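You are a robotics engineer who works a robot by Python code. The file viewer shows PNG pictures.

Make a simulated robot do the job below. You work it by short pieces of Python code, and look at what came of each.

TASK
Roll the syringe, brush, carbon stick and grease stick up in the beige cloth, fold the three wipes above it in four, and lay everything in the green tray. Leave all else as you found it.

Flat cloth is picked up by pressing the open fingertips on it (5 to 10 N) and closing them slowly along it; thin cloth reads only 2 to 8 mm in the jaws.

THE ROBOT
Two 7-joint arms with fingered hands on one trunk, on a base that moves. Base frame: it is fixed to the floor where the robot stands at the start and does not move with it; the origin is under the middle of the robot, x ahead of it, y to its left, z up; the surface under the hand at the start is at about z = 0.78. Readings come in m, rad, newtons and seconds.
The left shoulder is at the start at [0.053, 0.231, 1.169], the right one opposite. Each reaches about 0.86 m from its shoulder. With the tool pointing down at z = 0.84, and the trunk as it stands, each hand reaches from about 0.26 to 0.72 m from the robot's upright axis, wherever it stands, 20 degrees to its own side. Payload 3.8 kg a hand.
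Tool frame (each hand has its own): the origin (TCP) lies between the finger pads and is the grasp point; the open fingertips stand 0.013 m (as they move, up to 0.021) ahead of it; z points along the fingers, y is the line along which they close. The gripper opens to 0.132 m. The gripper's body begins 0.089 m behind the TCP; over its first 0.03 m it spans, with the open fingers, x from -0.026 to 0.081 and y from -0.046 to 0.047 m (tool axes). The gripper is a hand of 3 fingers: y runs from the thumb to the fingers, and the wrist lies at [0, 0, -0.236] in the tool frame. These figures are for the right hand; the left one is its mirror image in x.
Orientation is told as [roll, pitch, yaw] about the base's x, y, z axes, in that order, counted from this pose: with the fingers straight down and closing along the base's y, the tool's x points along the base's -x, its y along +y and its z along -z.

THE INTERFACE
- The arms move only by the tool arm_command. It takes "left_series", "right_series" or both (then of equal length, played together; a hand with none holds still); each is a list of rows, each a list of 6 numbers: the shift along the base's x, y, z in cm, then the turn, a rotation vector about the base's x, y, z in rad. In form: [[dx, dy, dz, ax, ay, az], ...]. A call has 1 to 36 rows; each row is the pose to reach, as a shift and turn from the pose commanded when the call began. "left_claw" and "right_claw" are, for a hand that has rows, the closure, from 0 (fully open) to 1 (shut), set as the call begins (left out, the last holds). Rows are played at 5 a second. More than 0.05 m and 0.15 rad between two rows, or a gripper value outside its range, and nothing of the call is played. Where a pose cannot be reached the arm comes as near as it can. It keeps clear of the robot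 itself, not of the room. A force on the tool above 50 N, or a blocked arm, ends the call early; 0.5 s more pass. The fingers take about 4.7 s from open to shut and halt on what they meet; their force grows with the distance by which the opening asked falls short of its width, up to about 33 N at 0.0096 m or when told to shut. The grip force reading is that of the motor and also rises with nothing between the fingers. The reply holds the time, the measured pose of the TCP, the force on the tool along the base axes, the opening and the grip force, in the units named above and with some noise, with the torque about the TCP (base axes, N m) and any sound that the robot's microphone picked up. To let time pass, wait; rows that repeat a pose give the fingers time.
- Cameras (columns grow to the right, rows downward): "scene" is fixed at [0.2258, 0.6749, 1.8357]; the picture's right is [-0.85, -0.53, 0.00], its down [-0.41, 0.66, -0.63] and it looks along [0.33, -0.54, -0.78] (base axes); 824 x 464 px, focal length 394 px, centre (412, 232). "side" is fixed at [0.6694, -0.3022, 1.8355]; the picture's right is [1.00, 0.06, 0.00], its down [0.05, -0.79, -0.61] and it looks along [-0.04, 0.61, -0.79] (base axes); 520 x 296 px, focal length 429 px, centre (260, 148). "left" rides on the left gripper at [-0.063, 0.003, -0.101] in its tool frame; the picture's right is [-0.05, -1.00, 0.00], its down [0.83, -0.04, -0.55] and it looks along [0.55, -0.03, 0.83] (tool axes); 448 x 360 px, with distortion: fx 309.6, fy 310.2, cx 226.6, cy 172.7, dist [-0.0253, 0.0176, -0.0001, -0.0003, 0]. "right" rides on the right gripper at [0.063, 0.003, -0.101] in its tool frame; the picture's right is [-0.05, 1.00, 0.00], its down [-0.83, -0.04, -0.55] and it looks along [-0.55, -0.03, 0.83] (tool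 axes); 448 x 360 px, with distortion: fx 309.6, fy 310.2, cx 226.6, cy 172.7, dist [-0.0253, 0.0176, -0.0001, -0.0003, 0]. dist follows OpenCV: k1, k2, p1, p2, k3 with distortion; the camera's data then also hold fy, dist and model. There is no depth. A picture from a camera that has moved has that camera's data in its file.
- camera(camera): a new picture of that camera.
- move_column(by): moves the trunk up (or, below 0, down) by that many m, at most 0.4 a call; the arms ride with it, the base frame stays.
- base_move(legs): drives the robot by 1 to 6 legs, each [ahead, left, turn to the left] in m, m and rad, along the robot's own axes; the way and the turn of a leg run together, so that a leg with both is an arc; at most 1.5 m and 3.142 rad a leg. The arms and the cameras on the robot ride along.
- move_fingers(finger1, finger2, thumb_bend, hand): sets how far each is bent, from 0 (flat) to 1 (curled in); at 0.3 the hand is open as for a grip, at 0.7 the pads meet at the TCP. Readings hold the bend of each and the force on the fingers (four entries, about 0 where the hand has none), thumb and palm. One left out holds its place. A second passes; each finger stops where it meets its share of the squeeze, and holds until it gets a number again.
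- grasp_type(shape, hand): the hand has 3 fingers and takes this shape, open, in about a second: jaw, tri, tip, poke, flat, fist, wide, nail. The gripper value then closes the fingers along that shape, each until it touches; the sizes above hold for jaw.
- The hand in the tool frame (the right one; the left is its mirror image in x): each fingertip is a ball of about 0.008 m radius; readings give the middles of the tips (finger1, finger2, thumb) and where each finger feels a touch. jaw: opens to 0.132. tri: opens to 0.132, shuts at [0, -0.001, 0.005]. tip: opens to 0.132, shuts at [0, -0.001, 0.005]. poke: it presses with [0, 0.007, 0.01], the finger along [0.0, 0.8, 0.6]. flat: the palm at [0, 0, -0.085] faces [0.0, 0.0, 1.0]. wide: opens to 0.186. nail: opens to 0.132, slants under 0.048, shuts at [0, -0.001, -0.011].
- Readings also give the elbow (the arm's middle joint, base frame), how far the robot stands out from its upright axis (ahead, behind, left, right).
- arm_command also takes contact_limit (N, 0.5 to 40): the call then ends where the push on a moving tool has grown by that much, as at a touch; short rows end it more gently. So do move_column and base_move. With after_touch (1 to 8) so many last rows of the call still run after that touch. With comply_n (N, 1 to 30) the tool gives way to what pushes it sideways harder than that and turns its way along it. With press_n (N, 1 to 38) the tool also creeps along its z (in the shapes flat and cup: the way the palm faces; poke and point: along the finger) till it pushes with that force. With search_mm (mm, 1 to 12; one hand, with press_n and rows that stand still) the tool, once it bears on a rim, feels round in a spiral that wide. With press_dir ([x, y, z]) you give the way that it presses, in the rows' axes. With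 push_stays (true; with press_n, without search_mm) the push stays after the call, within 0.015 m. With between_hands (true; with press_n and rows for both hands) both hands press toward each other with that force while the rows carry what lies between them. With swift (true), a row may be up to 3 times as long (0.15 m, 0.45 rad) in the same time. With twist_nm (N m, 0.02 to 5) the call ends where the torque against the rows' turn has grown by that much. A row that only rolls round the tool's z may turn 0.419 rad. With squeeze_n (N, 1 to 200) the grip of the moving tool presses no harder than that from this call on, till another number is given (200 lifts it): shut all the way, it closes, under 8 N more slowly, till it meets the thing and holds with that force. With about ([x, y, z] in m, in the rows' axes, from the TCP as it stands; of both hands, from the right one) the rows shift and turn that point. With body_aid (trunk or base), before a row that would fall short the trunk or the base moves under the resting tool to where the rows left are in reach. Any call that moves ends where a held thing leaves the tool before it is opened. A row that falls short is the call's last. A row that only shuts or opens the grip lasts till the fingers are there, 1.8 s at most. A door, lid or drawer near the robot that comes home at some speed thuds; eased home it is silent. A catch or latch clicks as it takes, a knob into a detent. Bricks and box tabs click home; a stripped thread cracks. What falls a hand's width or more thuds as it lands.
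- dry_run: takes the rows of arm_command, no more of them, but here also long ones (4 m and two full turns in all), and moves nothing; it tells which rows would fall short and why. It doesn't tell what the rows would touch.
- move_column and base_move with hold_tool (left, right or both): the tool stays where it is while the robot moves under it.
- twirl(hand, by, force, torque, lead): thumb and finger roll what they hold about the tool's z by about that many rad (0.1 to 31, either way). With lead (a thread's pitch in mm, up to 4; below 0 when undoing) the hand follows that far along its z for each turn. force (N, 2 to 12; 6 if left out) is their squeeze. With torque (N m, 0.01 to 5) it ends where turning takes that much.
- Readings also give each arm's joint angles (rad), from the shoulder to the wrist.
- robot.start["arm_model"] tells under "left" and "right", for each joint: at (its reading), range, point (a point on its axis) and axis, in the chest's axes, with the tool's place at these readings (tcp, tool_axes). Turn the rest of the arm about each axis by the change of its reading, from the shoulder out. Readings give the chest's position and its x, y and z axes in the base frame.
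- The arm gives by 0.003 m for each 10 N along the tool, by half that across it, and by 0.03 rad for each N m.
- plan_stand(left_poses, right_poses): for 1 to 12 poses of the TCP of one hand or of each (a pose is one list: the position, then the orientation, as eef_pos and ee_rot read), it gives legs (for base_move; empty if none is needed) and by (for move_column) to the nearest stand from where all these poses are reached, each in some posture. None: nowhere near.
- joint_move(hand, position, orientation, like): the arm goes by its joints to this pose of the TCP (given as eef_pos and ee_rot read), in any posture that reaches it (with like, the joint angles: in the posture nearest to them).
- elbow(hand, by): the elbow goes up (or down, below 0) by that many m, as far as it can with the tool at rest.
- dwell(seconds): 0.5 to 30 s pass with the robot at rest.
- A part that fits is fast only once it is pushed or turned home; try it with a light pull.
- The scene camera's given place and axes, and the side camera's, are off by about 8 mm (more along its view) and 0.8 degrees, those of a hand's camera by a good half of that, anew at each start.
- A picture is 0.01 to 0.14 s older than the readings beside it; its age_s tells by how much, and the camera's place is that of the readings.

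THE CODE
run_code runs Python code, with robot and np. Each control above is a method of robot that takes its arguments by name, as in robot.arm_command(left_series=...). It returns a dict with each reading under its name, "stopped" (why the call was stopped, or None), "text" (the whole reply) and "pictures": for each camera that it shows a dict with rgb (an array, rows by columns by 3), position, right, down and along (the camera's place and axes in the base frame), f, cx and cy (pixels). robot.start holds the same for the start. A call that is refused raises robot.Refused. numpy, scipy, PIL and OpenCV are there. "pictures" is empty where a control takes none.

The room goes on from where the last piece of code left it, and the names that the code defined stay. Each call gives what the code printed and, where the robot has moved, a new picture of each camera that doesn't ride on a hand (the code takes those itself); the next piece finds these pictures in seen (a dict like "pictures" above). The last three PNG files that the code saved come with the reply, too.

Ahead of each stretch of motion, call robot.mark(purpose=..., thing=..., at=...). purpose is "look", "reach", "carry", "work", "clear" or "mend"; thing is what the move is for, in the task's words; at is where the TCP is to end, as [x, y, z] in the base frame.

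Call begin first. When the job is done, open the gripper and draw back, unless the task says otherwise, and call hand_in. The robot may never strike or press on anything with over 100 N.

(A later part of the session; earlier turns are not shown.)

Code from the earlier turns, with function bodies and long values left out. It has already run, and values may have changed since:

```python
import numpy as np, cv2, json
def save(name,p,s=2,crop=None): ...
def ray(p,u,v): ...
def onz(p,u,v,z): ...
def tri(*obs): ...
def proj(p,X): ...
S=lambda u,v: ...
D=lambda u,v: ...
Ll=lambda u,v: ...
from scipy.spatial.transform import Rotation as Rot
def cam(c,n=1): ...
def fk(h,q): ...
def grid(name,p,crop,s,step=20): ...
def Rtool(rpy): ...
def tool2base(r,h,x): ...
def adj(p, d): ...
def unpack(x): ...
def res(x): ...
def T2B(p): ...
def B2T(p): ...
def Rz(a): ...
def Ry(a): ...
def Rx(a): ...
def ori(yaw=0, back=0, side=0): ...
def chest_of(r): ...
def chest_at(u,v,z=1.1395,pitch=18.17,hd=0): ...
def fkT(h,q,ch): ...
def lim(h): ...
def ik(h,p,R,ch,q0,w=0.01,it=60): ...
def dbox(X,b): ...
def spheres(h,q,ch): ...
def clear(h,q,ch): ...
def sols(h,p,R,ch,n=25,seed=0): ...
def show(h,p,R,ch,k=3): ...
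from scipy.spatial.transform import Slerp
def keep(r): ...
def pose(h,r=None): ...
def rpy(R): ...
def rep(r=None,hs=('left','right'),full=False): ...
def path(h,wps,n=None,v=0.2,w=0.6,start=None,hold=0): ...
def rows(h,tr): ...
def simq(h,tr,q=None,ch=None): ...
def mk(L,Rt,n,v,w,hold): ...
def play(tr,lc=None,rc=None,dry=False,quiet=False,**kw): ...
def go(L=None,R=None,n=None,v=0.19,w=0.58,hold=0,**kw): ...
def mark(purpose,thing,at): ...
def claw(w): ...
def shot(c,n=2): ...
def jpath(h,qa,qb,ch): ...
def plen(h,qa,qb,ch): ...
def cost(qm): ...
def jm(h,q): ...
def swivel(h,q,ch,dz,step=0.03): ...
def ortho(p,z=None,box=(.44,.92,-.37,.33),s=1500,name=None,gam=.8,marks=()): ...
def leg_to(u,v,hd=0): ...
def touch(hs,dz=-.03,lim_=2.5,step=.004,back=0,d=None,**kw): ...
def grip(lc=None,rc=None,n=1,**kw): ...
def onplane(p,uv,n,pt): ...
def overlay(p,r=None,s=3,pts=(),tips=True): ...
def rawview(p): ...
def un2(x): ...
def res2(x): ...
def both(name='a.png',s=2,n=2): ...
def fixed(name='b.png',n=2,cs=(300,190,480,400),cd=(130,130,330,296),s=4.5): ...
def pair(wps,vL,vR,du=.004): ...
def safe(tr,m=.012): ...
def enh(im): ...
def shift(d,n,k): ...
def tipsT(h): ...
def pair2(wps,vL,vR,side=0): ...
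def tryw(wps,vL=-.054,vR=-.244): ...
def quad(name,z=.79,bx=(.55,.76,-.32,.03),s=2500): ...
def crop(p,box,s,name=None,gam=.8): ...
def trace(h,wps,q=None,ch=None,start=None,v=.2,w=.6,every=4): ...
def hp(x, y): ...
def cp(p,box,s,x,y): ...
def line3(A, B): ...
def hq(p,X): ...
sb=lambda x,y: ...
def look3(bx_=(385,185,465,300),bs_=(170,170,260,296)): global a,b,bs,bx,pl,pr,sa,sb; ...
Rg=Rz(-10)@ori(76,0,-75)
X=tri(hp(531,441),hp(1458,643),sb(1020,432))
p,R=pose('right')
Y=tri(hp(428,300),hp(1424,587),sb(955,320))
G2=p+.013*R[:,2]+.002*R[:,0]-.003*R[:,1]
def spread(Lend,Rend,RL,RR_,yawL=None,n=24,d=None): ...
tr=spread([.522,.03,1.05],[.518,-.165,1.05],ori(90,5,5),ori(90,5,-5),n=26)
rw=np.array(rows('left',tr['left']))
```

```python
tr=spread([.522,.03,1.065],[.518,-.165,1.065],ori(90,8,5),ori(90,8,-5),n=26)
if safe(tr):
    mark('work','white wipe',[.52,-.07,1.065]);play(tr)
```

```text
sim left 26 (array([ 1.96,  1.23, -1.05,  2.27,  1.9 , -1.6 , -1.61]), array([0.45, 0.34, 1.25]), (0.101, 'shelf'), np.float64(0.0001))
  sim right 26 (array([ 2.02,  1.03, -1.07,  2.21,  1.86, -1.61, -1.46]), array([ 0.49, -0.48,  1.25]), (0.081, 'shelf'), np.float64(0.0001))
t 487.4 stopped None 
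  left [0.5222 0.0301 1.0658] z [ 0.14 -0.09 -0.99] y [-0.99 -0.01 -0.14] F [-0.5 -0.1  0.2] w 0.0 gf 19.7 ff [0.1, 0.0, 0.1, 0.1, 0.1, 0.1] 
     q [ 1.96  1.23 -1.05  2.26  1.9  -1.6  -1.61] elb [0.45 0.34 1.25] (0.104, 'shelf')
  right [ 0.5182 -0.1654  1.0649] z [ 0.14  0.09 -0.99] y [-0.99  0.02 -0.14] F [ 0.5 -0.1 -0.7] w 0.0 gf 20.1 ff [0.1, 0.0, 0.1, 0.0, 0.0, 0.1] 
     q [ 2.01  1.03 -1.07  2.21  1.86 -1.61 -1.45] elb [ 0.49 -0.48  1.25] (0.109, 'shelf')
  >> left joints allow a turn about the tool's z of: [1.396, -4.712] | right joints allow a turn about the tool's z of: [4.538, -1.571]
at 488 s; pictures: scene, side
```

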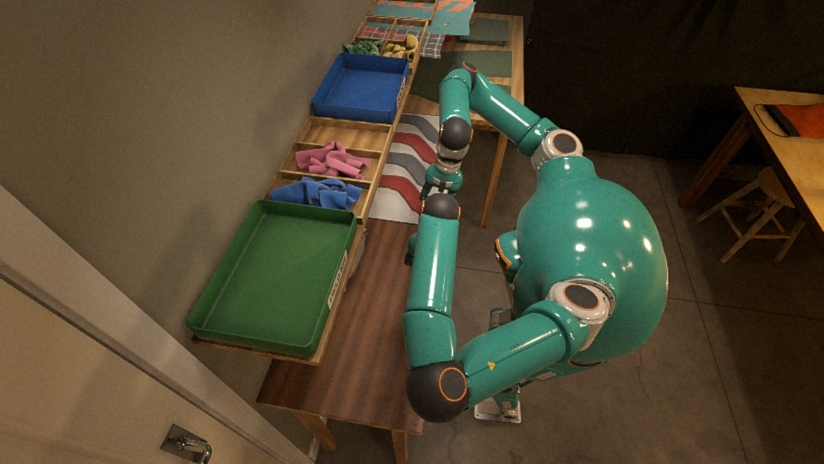

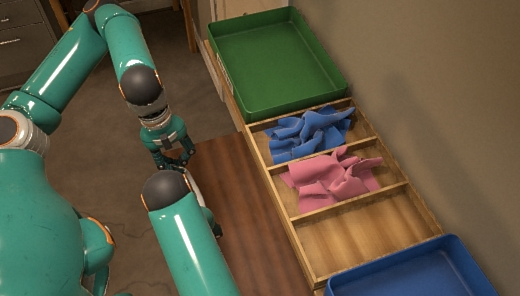

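```python
look3((360,185,465,330),(150,130,270,296))
```

```text
at 488 s; pictures: h.png, a.png
```

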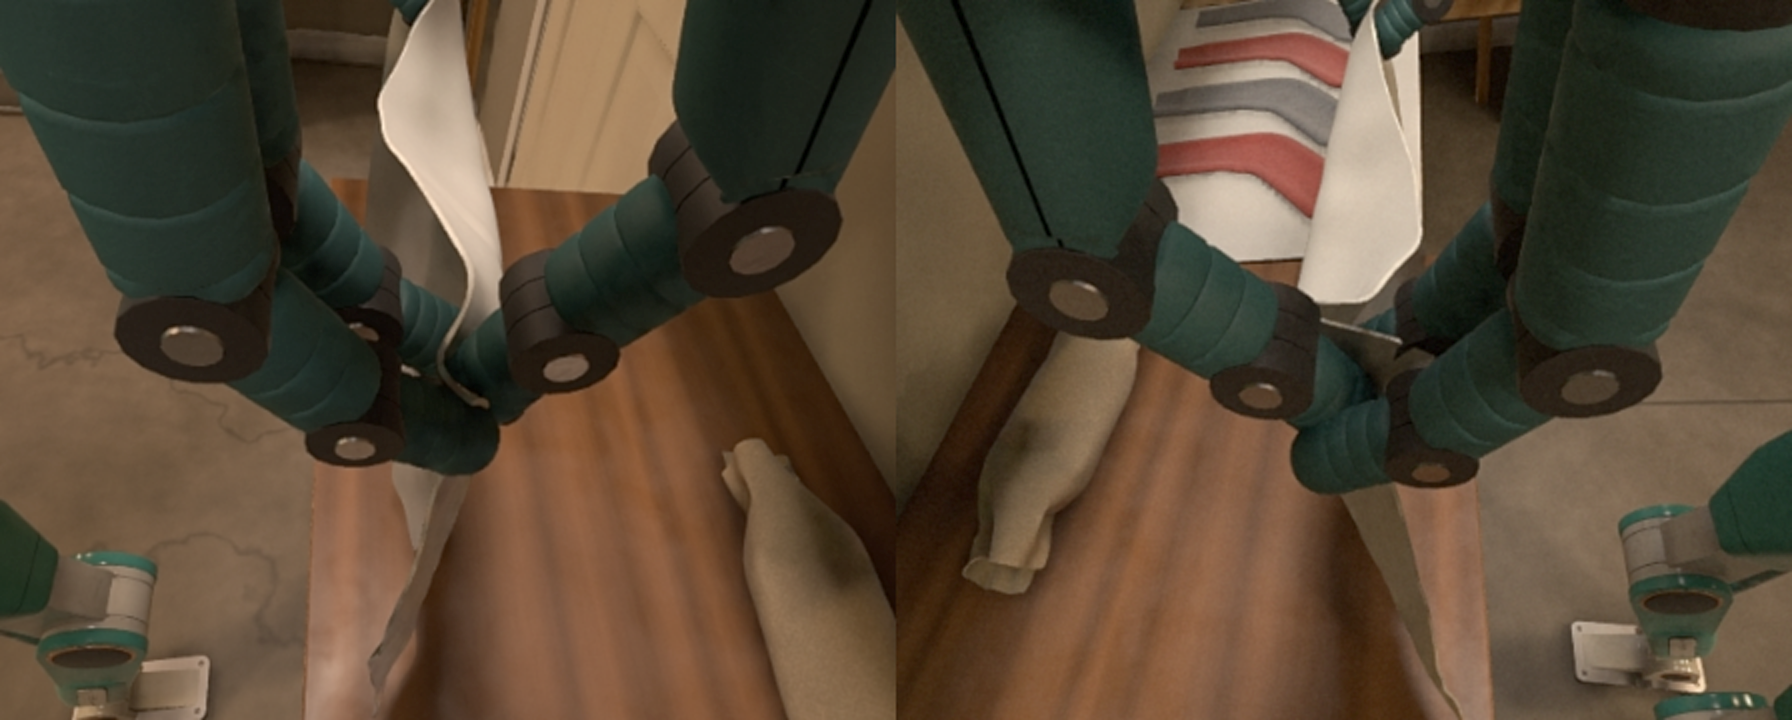

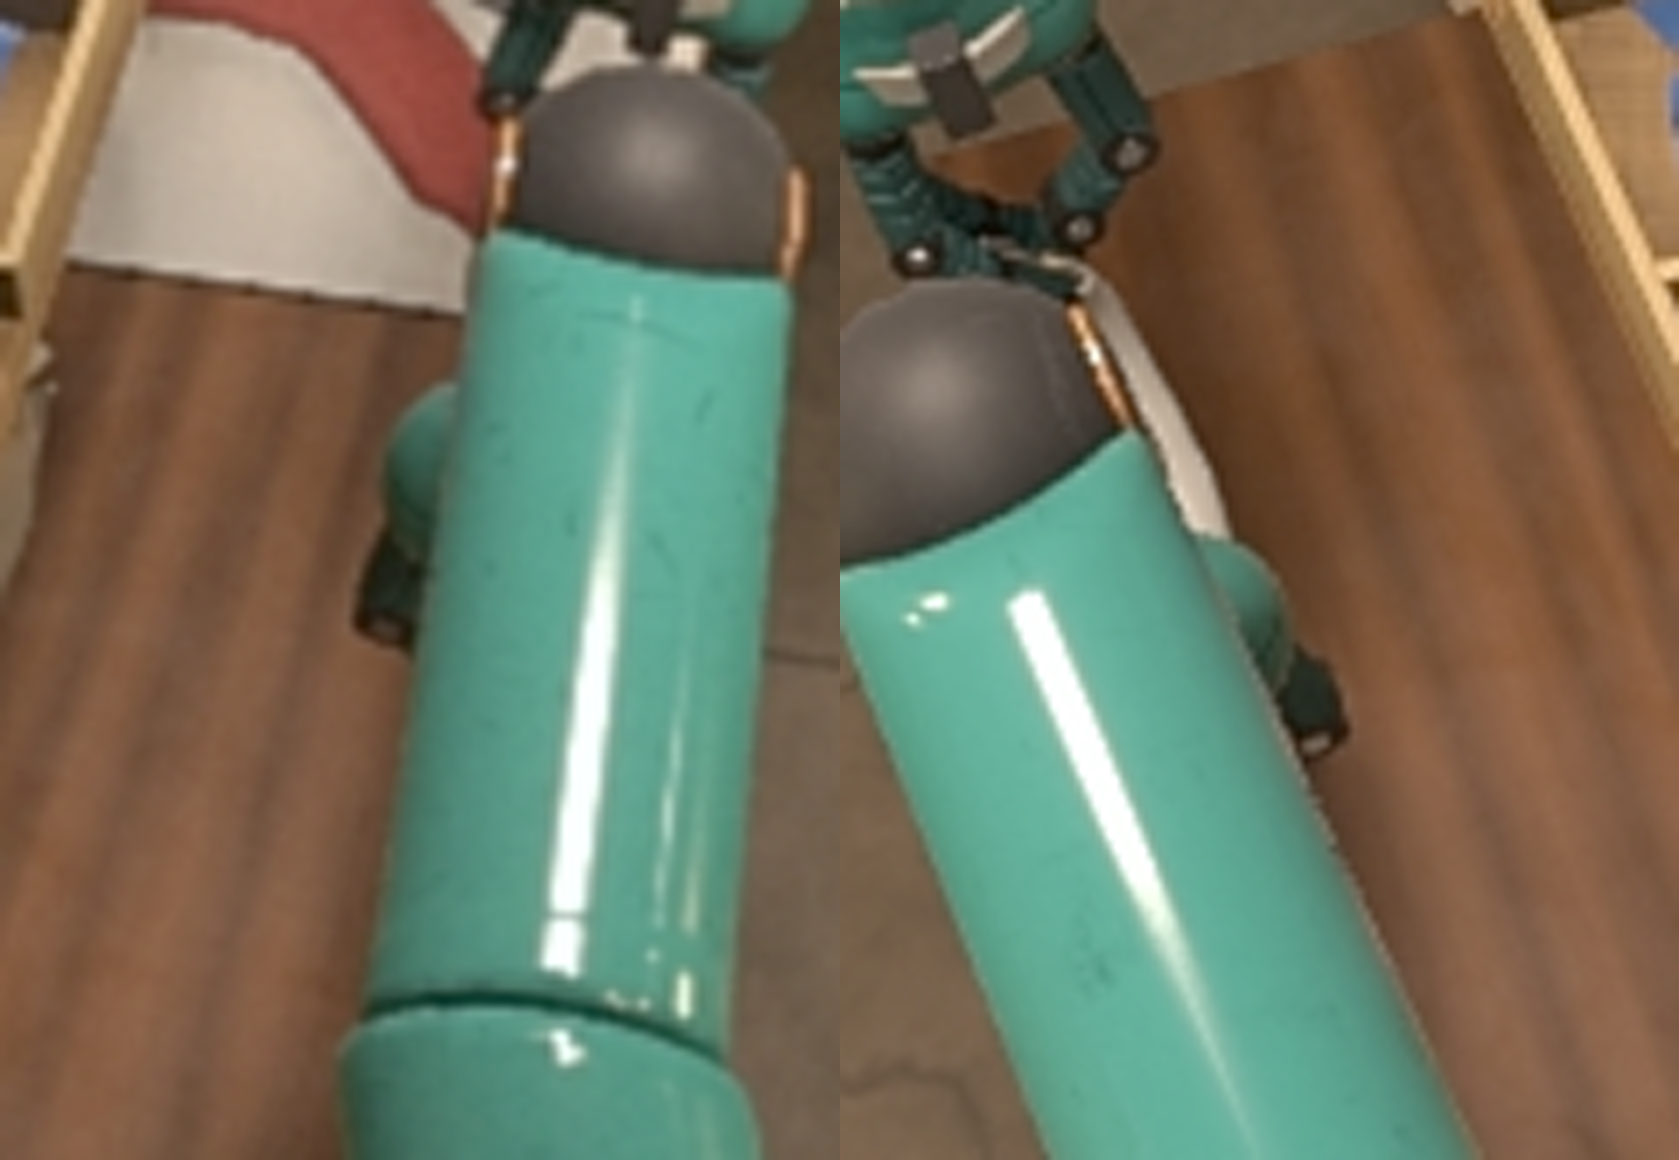

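```python
def pair2(wps,vL,vR,sd=5,du=.004):
    return dict(L=[([u+du/2,vL,z],ori(90,bk,sd)) for u,z,bk in wps],R=[([u-du/2,vR,z],ori(90,bk,-sd)) for u,z,bk in wps])
vL,vR=.036,-.171
w=pair2([(.528,1.025,10),(.565,.985,14),(.60,.945,18),(.635,.905,22)],vL,vR)
tr=mk(w['L'],w['R'],14,.19,.58,0)
if safe(tr):
    mark('work','white wipe',[.635,-.07,.905]);play(tr)
```

```text
sim left 14 (array([ 1.63,  1.13, -1.3 ,  2.18,  1.16, -1.33, -1.64]), array([0.47, 0.34, 1.16]), (0.062, 'shelf'), np.float64(0.0))
  sim right 14 (array([ 1.71,  0.96, -1.35,  2.13,  1.15, -1.38, -1.52]), array([ 0.51, -0.48,  1.16]), (0.066, 'shelf'), np.float64(0.0))
t 491.2 stopped None 
  left [0.6366 0.0352 0.9046] z [ 0.37 -0.08 -0.92] y [-0.93 -0.03 -0.37] F [-0.5  0.   0.4] w 0.0 gf 20.3 ff [0.1, 0.1, 0.0, 0.0, 0.1, 0.0] 
     q [ 1.64  1.13 -1.3   2.18  1.16 -1.33 -1.64] elb [0.47 0.34 1.16] (0.062, 'shelf')
  right [ 0.6334 -0.1706  0.9052] z [ 0.37  0.08 -0.92] y [-0.93  0.03 -0.37] F [ 0.6  0.1 -1.6] w 0.0 gf 20.0 ff [0.1, 0.1, 0.1, 0.0, 0.0, 0.1] 
     q [ 1.71  0.96 -1.34  2.13  1.15 -1.38 -1.52] elb [ 0.51 -0.49  1.16] (0.065, 'shelf')
  >> left joints allow a turn about the tool's z of: [1.396, -5.061] | right joints allow a turn about the tool's z of: [4.887, -1.571]
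at 491 s; pictures: scene, side
```

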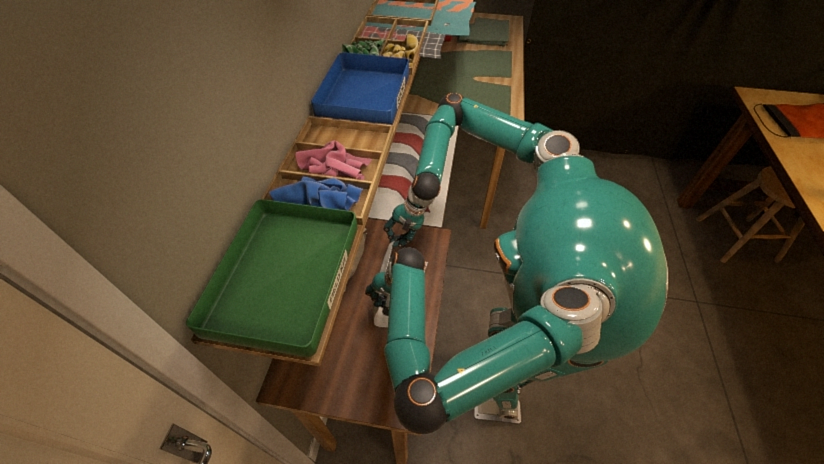

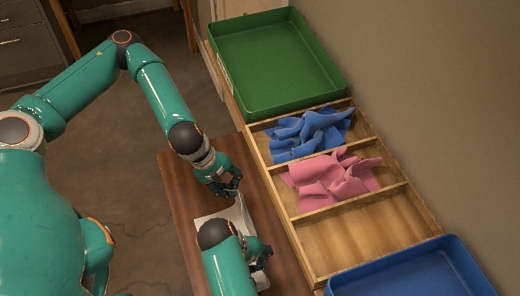

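```python
look3((360,185,465,330),(150,130,270,296))
```

```text
at 491 s; pictures: h.png, a.png
```

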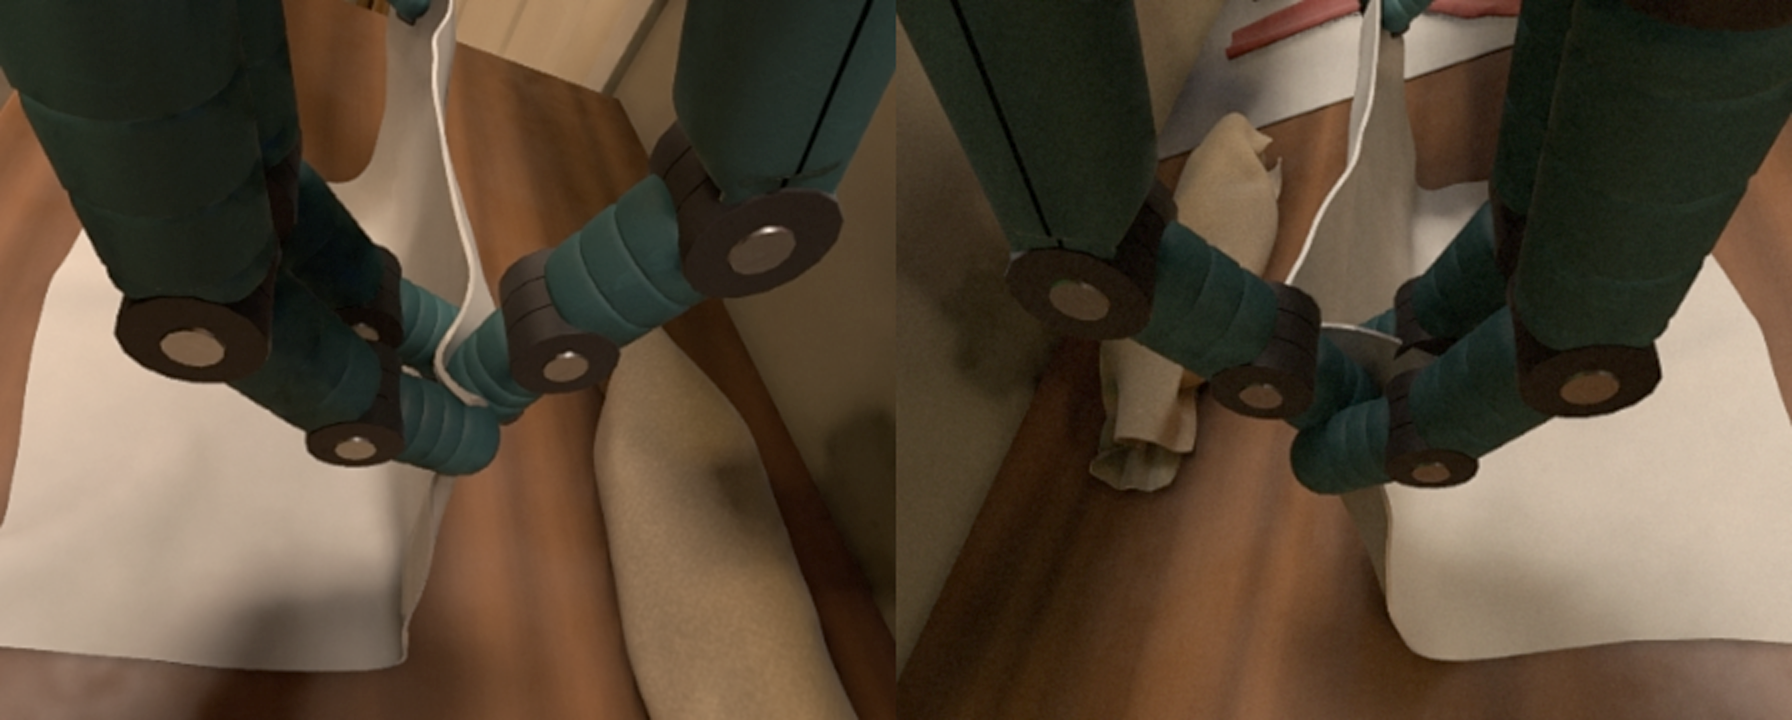

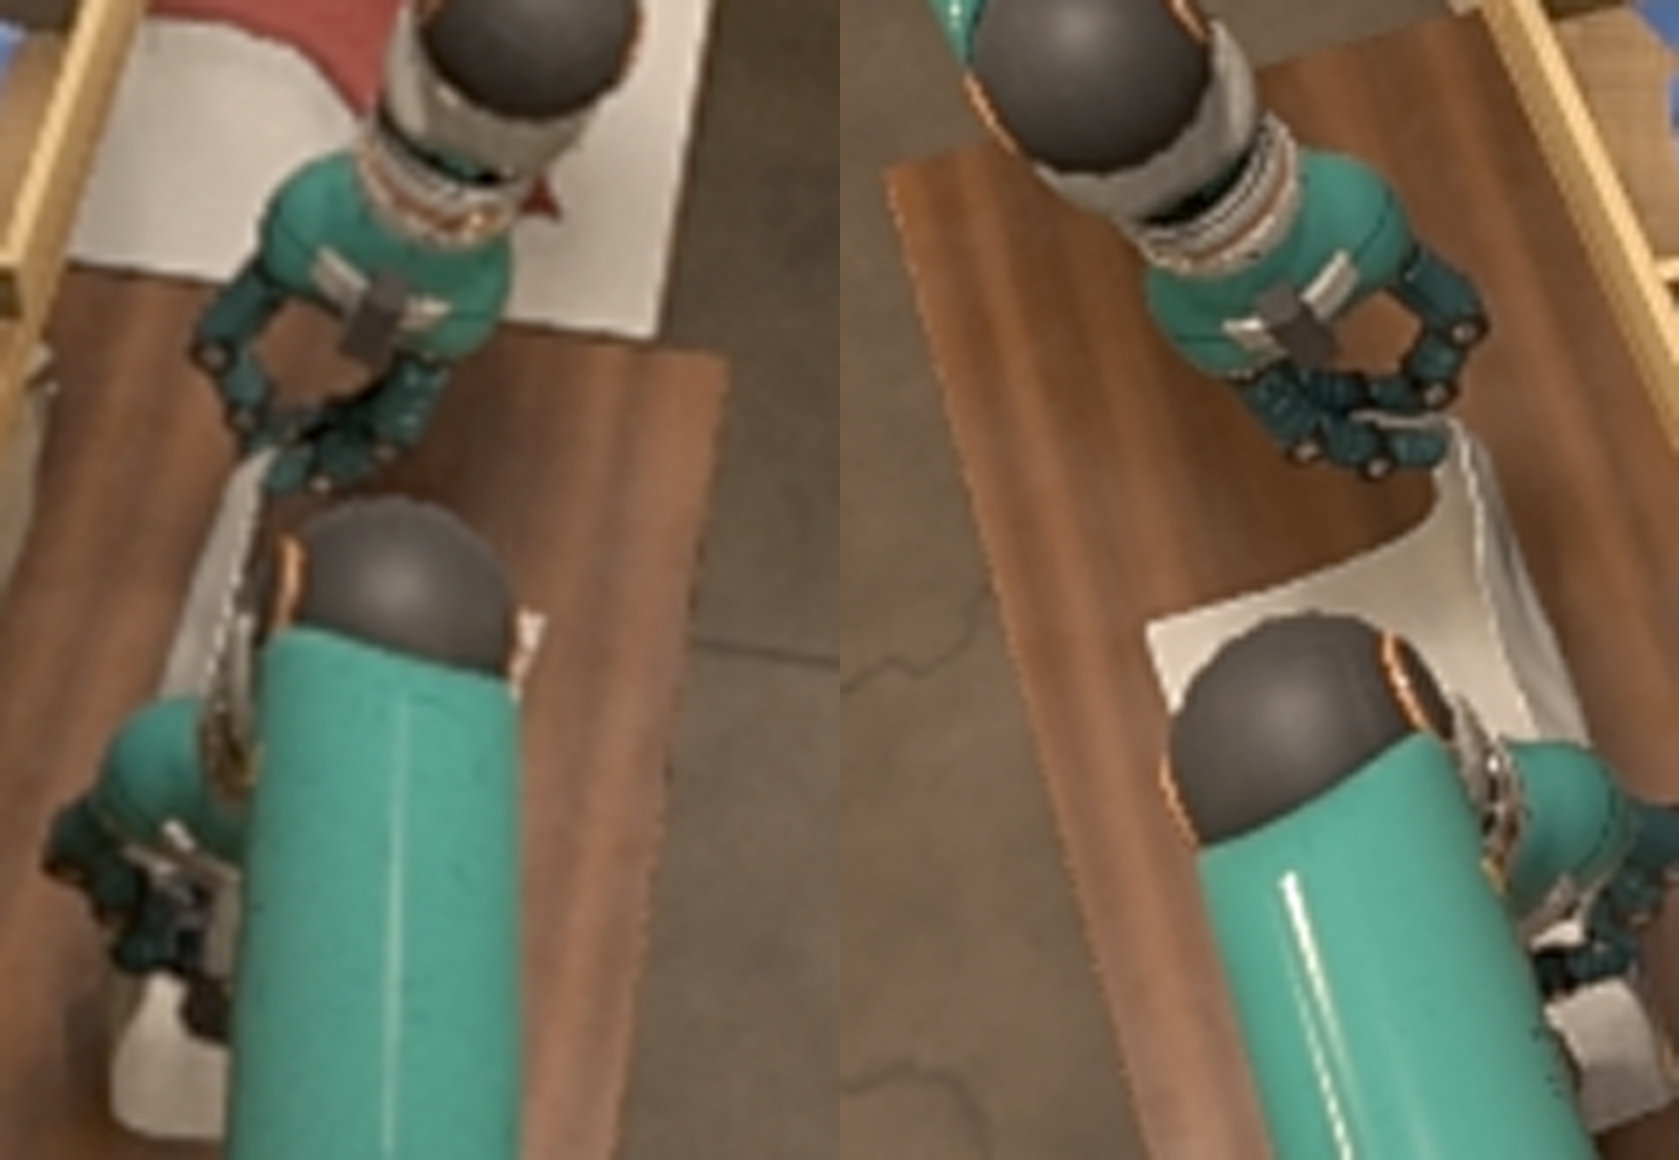

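```python
zt=.785
for nm,o in dict(sideLcorner=sb(1147,623),sceneRcorner=sa(545,615),R1=hp(80,235),R2=hp(48,290),R3=hp(15,480),R4=hp(2,530),Rside1=hp(2,648),Rside2=hp(330,670),Rcrease=hp(403,660),L1=hp(1715,255),L2=hp(1760,325),L3=hp(1790,450),Lside1=hp(1790,642),Lside2=hp(1640,641),Lside3=hp(1440,660),RseesL=hp(335,182),LseesR=hp(1480,183)).items():
    print(nm,np.round(onz(*o,zt),4))
```

```text
sideLcorner [0.5248 0.049  0.785 ]
sceneRcorner [ 0.5292 -0.1902  0.785 ]
R1 [ 0.5256 -0.0274  0.785 ]
R2 [ 0.5227 -0.0609  0.785 ]
R3 [ 0.535  -0.1411  0.785 ]
R4 [ 0.5364 -0.1575  0.785 ]
Rside1 [ 0.5462 -0.1903  0.785 ]
Rside2 [ 0.6355 -0.1957  0.785 ]
Rcrease [ 0.6597 -0.1926  0.785 ]
L1 [ 0.5272 -0.1015  0.785 ]
L2 [ 0.5225 -0.061   0.785 ]
L3 [ 0.5291 -0.0078  0.785 ]
Lside1 [0.5471 0.0511 0.785 ]
Lside2 [0.5848 0.0503 0.785 ]
Lside3 [0.6454 0.0553 0.785 ]
RseesL [0.6326 0.0571 0.785 ]
LseesR [ 0.6201 -0.1923  0.785 ]
at 491 s; pictures: none, as the robot has not moved
```

```python
vL,vR=.034,-.172
w=pair2([(.603,.872,28),(.568,.838,35),(.538,.814,40)],vL,vR)
tr=mk(w['L'],w['R'],10,.19,.58,0);print(safe(tr,.005));play(tr,dry=True)
w2=pair2([(.603,.872,28),(.568,.838,35),(.538,.814,40),(.505,.816,40)],vL,vR);play(mk(w2['L'],w2['R'],12,.19,.58,0),dry=True)
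```

```text
sim left 10 (array([ 0.16,  0.07, -0.41,  2.49, -0.24, -1.65, -2.76]), array([0.18, 0.15, 0.81]), (0.068, 'table'), np.float64(0.0002))
  sim right 10 (array([ 1.46,  0.75, -1.67,  2.45,  0.34, -1.72, -1.03]), array([ 0.51, -0.45,  1.05]), (0.068, 'table'), np.float64(0.0))
True
left 10 rows; sim (array([ 0.16,  0.07, -0.41,  2.49, -0.24, -1.65, -2.76]), array([0.18, 0.15, 0.81]), (0.068, 'table'), np.float64(0.0002))
right 10 rows; sim (array([ 1.46,  0.75, -1.67,  2.45,  0.34, -1.72, -1.03]), array([ 0.51, -0.45,  1.05]), (0.068, 'table'), np.float64(0.0))
every row is in reach
left fingertips at the last pose, as now bent (base frame): [[0.481, 0.254, 0.811], [0.49, 0.232, 0.807], [0.485, 0.243, 0.813]]
right fingertips at the last pose, as now bent (base frame): [[0.566, 0.04, 0.808], [0.558, 0.063, 0.808], [0.566, 0.053, 0.813]]
left 12 rows; sim (array([-0.02, -0.17, -0.43,  2.49, -0.39, -1.52, -2.98]), array([0.12, 0.08, 0.83]), (0.06, 'table'), np.float64(0.0209))
right 12 rows; sim (array([ 2.39,  0.09, -2.43,  2.49,  0.54, -1.28,  0.16]), array([ 0.49, -0.18,  1.26]), (0.068, 'table'), np.float64(0.0002))
left hand would fall short: row 10, 11, 12 (row 10: joint 4 at its end (1 is at the shoulder); short by 0.012 m and 0.0 rad; the last pose is in reach with the trunk moved by -0.35 m; with body_aid the robot looks for a place from which the rows are in reach)
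left fingertips at the last pose, as now bent (base frame): [[0.451, 0.241, 0.813], [0.46, 0.219, 0.809], [0.455, 0.23, 0.815]]
right fingertips at the last pose, as now bent (base frame): [[0.536, 0.028, 0.81], [0.527, 0.05, 0.81], [0.535, 0.04, 0.815]]
at 491 s; pictures: scene, side
```

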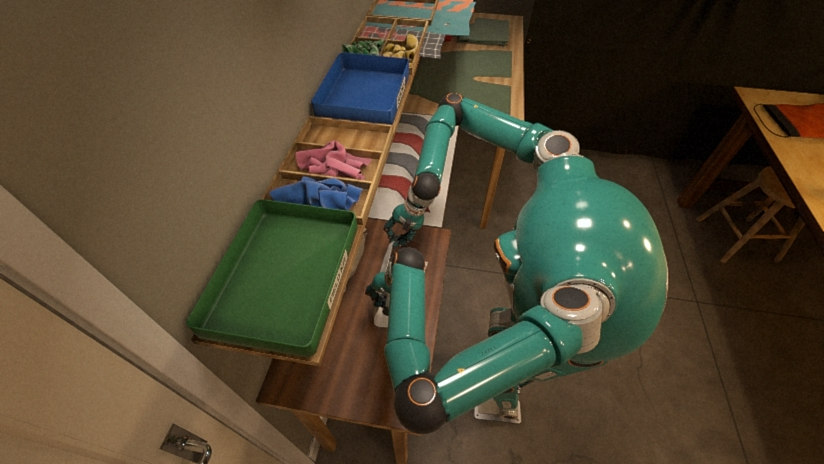

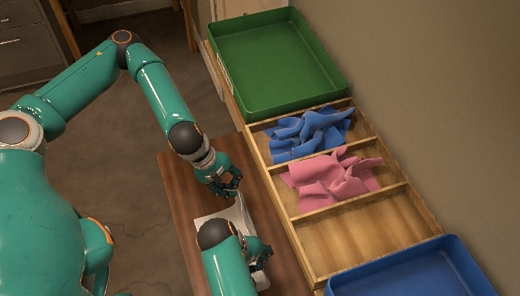

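```python
w=pair2([(.603,.870,24),(.567,.834,26),(.535,.808,27)],vL,vR,sd=2)
w2=pair2([(.603,.870,24),(.567,.834,26),(.535,.808,27),(.512,.81,24)],vL,vR,sd=2);print(safe(mk(w2['L'],w2['R'],12,.19,.58,0),.005))
tr=mk(w['L'],w['R'],9,.19,.58,0)
if safe(tr,.005) and simq('left',tr['left'])[0][3]<2.45:
    mark('work','white wipe',[.535,-.07,.808]);play(tr)
```

```text
sim left 12 (array([ 0.93,  0.86, -0.99,  2.49,  0.58, -1.81, -1.62]), array([0.41, 0.33, 0.96]), (0.077, 'table'), np.float64(0.0002))
  sim right 12 (array([ 1.52,  0.79, -1.56,  2.42,  0.74, -1.6 , -1.11]), array([ 0.51, -0.46,  1.08]), (0.077, 'table'), np.float64(0.0001))
True
  sim left 9 (array([ 1.41,  1.  , -1.51,  2.46,  0.63, -1.5 , -1.27]), array([0.47, 0.33, 1.08]), (0.076, 'table'), np.float64(0.0002))
  sim right 9 (array([ 1.52,  0.8 , -1.57,  2.38,  0.69, -1.57, -1.13]), array([ 0.51, -0.46,  1.08]), (0.076, 'table'), np.float64(0.0001))
at 491 s; pictures: none, as the robot has not moved
```

```python
look3((360,215,465,345),(160,170,280,296))
```

```text
at 491 s; pictures: h.png, a.png
```

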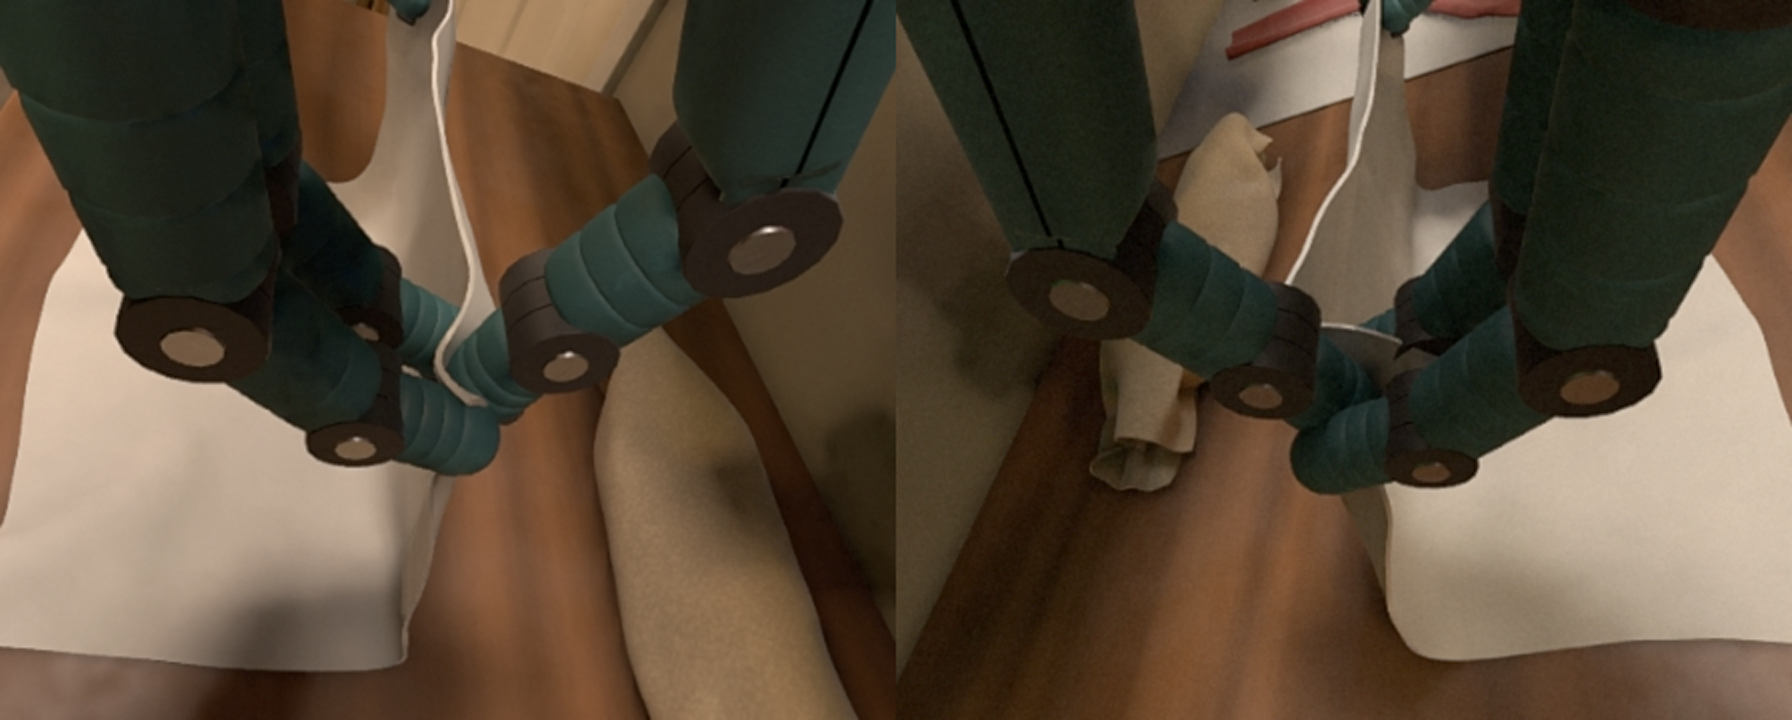

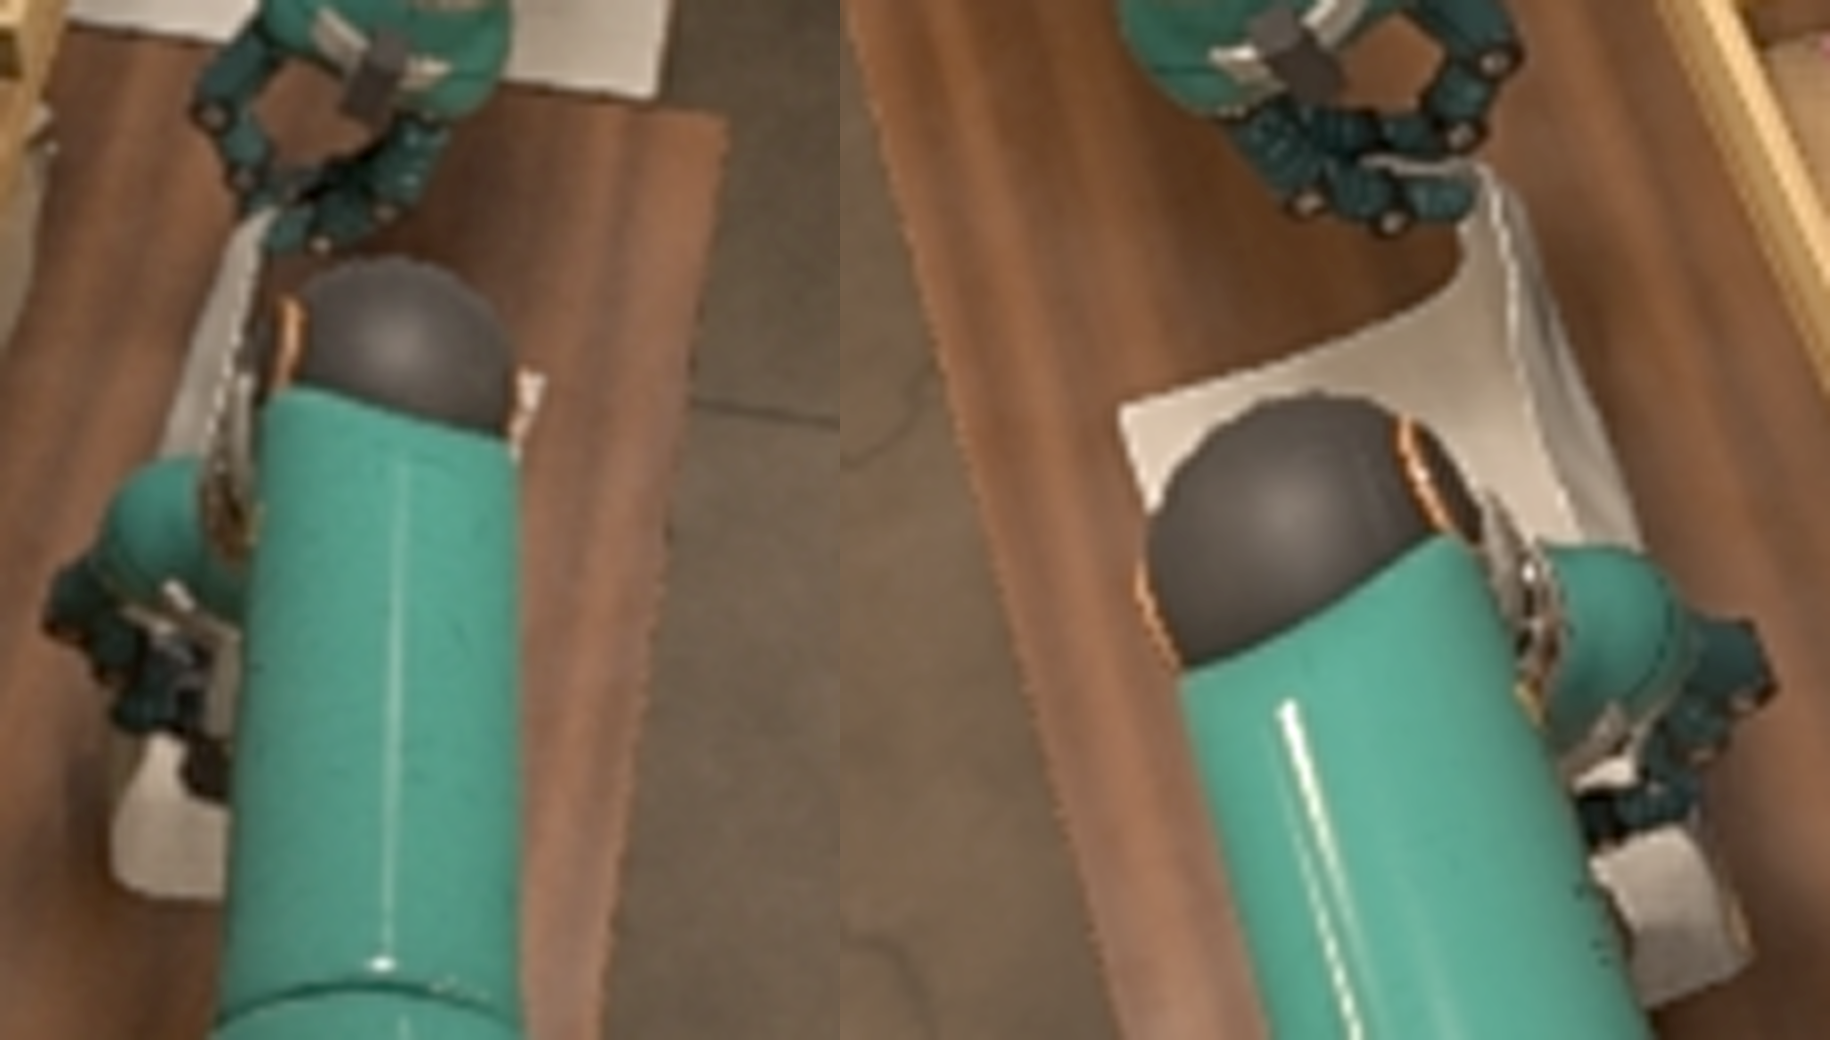

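```python
w=pair2([(.603,.870,22),(.567,.834,22),(.534,.807,21)],vL,vR,sd=2)
tr=mk(w['L'],w['R'],9,.19,.58,0)
if safe(tr,.005) and simq('left',tr['left'])[0][3]<2.45:
    mark('work','white wipe',[.534,-.07,.807]);play(tr)
    look3((360,215,465,345),(160,170,280,296))
```

```text
sim left 9 (array([ 1.44,  1.02, -1.47,  2.41,  0.79, -1.44, -1.34]), array([0.47, 0.33, 1.09]), (0.08, 'table'), np.float64(0.0001))
  sim right 9 (array([ 1.54,  0.83, -1.53,  2.34,  0.83, -1.5 , -1.21]), array([ 0.51, -0.47,  1.09]), (0.08, 'table'), np.float64(0.0001))
t 493.5 stopped None 
  left [0.5358 0.0349 0.807 ] z [ 0.36 -0.03 -0.93] y [-0.93 -0.01 -0.36] F [-0.5  0.1  0.4] w 0.0 gf 20.0 ff [0.1, 0.0, 0.0, 0.1, 0.0, 0.0] 
     q [ 1.43  1.02 -1.46  2.41  0.79 -1.44 -1.34] elb [0.47 0.33 1.09] (0.08, 'table')
  right [ 0.5315 -0.1721  0.8066] z [ 0.36  0.03 -0.93] y [-0.93  0.02 -0.36] F [ 0.6  0.1 -1.4] w 0.0 gf 19.7 ff [0.0, 0.0, 0.0, 0.0, 0.0, 0.0] 
     q [ 1.54  0.82 -1.53  2.34  0.83 -1.5  -1.2 ] elb [ 0.51 -0.46  1.09] (0.08, 'table')
  >> left joints allow a turn about the tool's z of: [2.618, -5.061] | right joints allow a turn about the tool's z of: [4.887, -2.967]
at 493 s; pictures: scene, side, h.png, a.png
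```

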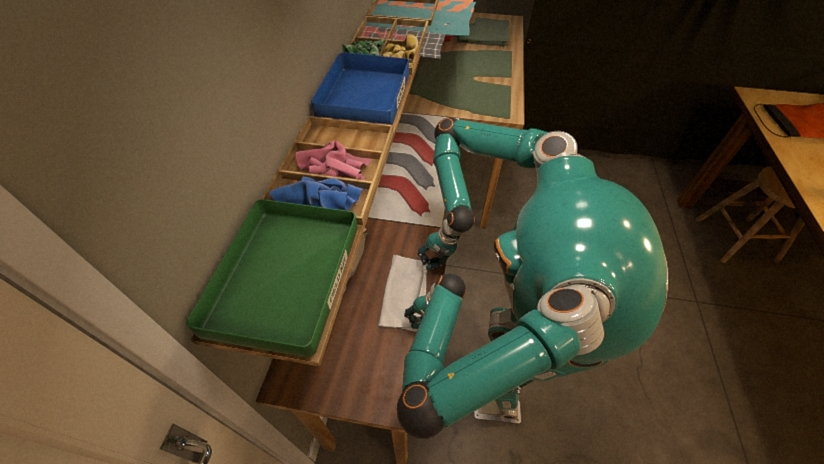

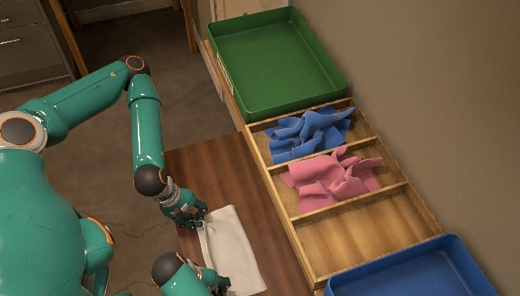

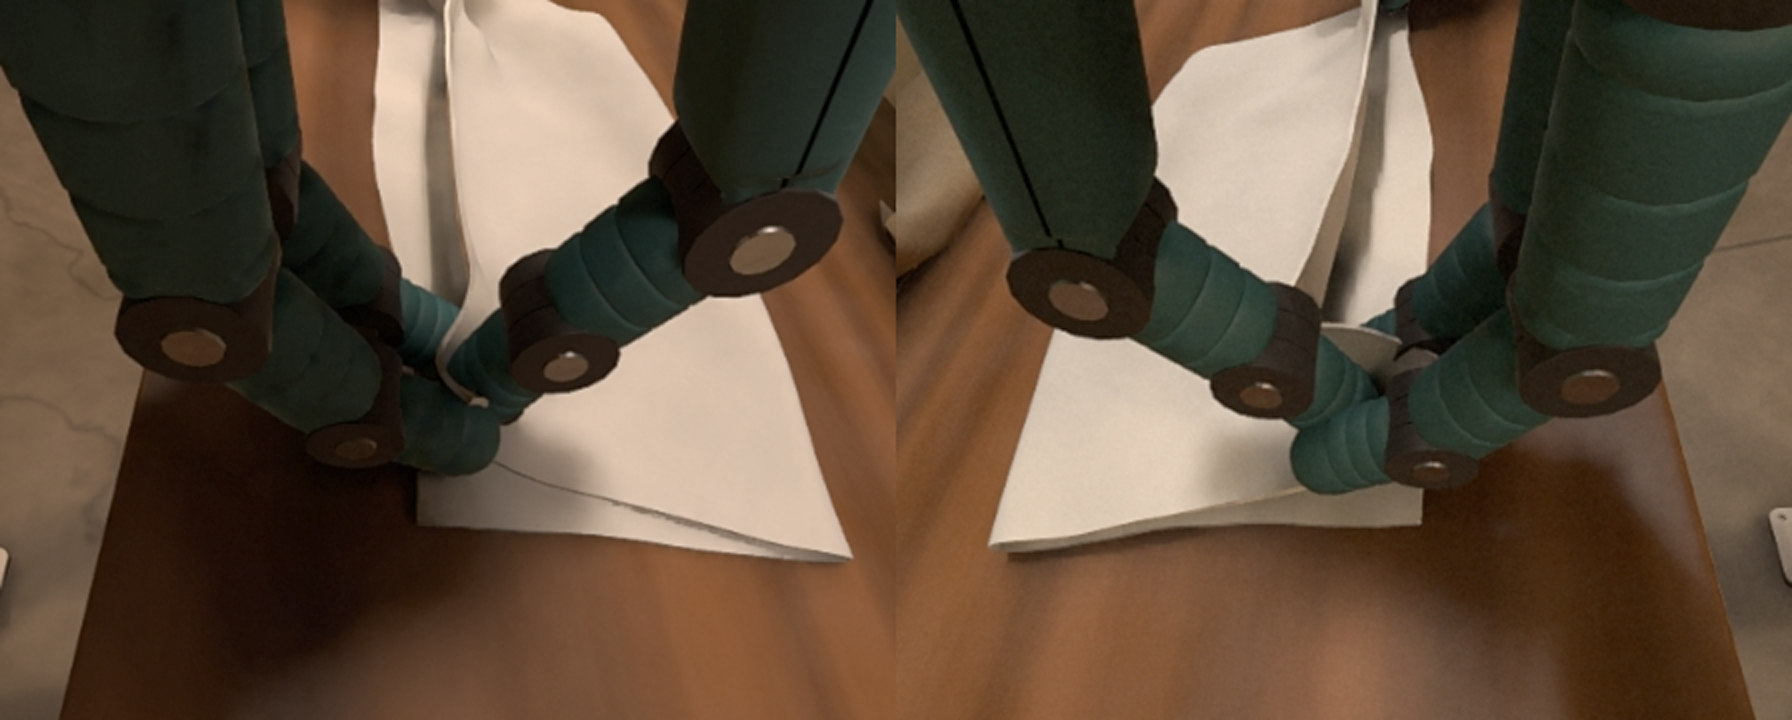

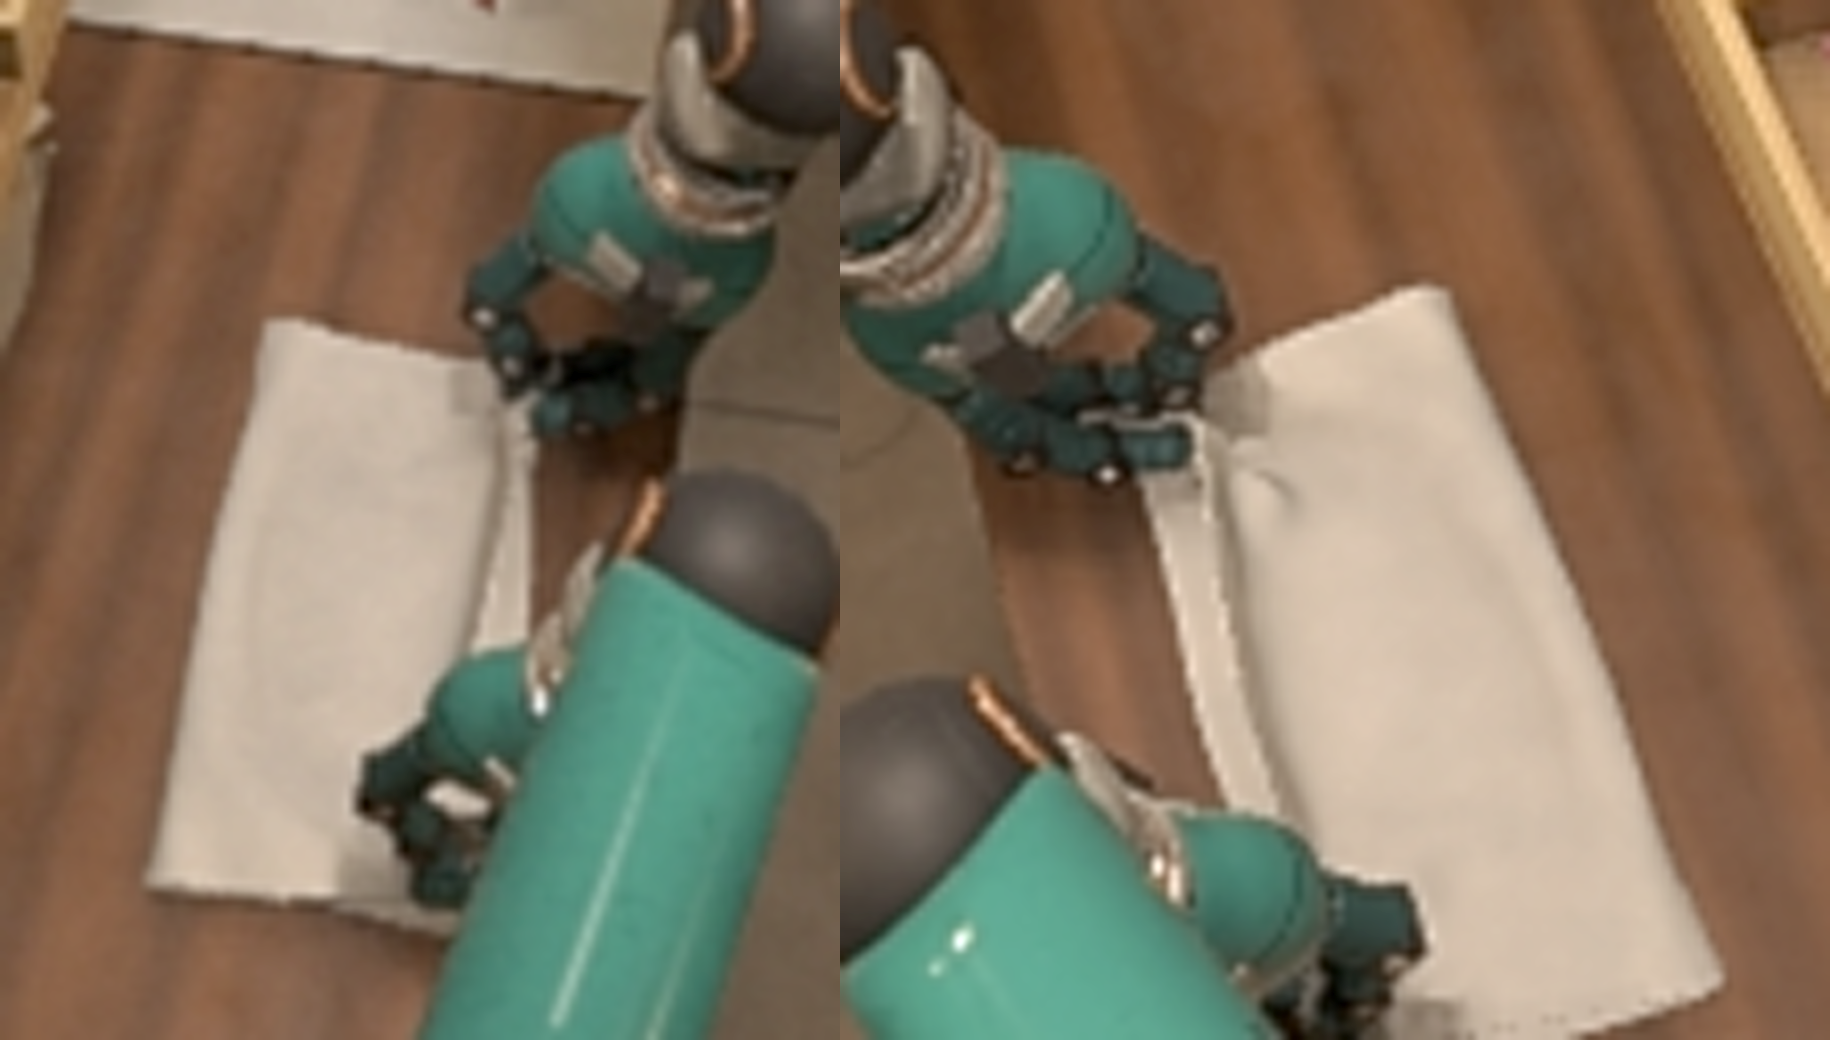

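```python
L=[([.532,.036,.808],ori(90,20,2)),([.517,.042,.812],ori(90,17,2))]
Rr=[([.528,-.173,.808],ori(90,20,-2)),([.513,-.179,.812],ori(90,17,-2))]
tr=mk(L,Rr,7,.19,.58,0)
if safe(tr,.005):
    mark('clear','white wipe',[.515,-.07,.812]);play(tr,lc=claw(.034),rc=claw(.034))
    look3((360,215,465,345),(160,170,280,296))
```

```text
sim left 7 (array([ 1.44,  1.06, -1.45,  2.45,  0.89, -1.43, -1.36]), array([0.47, 0.34, 1.1 ]), (0.081, 'table'), np.float64(0.0))
  sim right 7 (array([ 1.55,  0.86, -1.51,  2.38,  0.92, -1.48, -1.21]), array([ 0.51, -0.47,  1.09]), (0.081, 'table'), np.float64(0.0))
t 495.3 stopped None 
  left [0.5171 0.0414 0.8124] z [ 0.29 -0.04 -0.96] y [-0.96 -0.01 -0.29] F [-0.4  0.1  0.4] w 0.0336 gf 0.1 ff [0.0, 0.1, 0.1, 0.0, 0.0, 0.1] 
     q [ 1.44  1.06 -1.44  2.45  0.88 -1.43 -1.35] elb [0.47 0.34 1.1 ] (0.087, 'table')
  right [ 0.5138 -0.1795  0.8122] z [ 0.3   0.04 -0.95] y [-0.96  0.01 -0.3 ] F [ 0.5 -0.2 -1.2] w 0.0354 gf 0.0 ff [0.0, 0.0, 0.0, 0.1, 0.1, 0.0] 
     q [ 1.54  0.86 -1.51  2.38  0.91 -1.48 -1.22] elb [ 0.51 -0.48  1.09] (0.087, 'table')
  >> left joints allow a turn about the tool's z of: [2.443, -4.887] | right joints allow a turn about the tool's z of: [4.712, -2.793]
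at 495 s; pictures: scene, side, h.png, a.png
```

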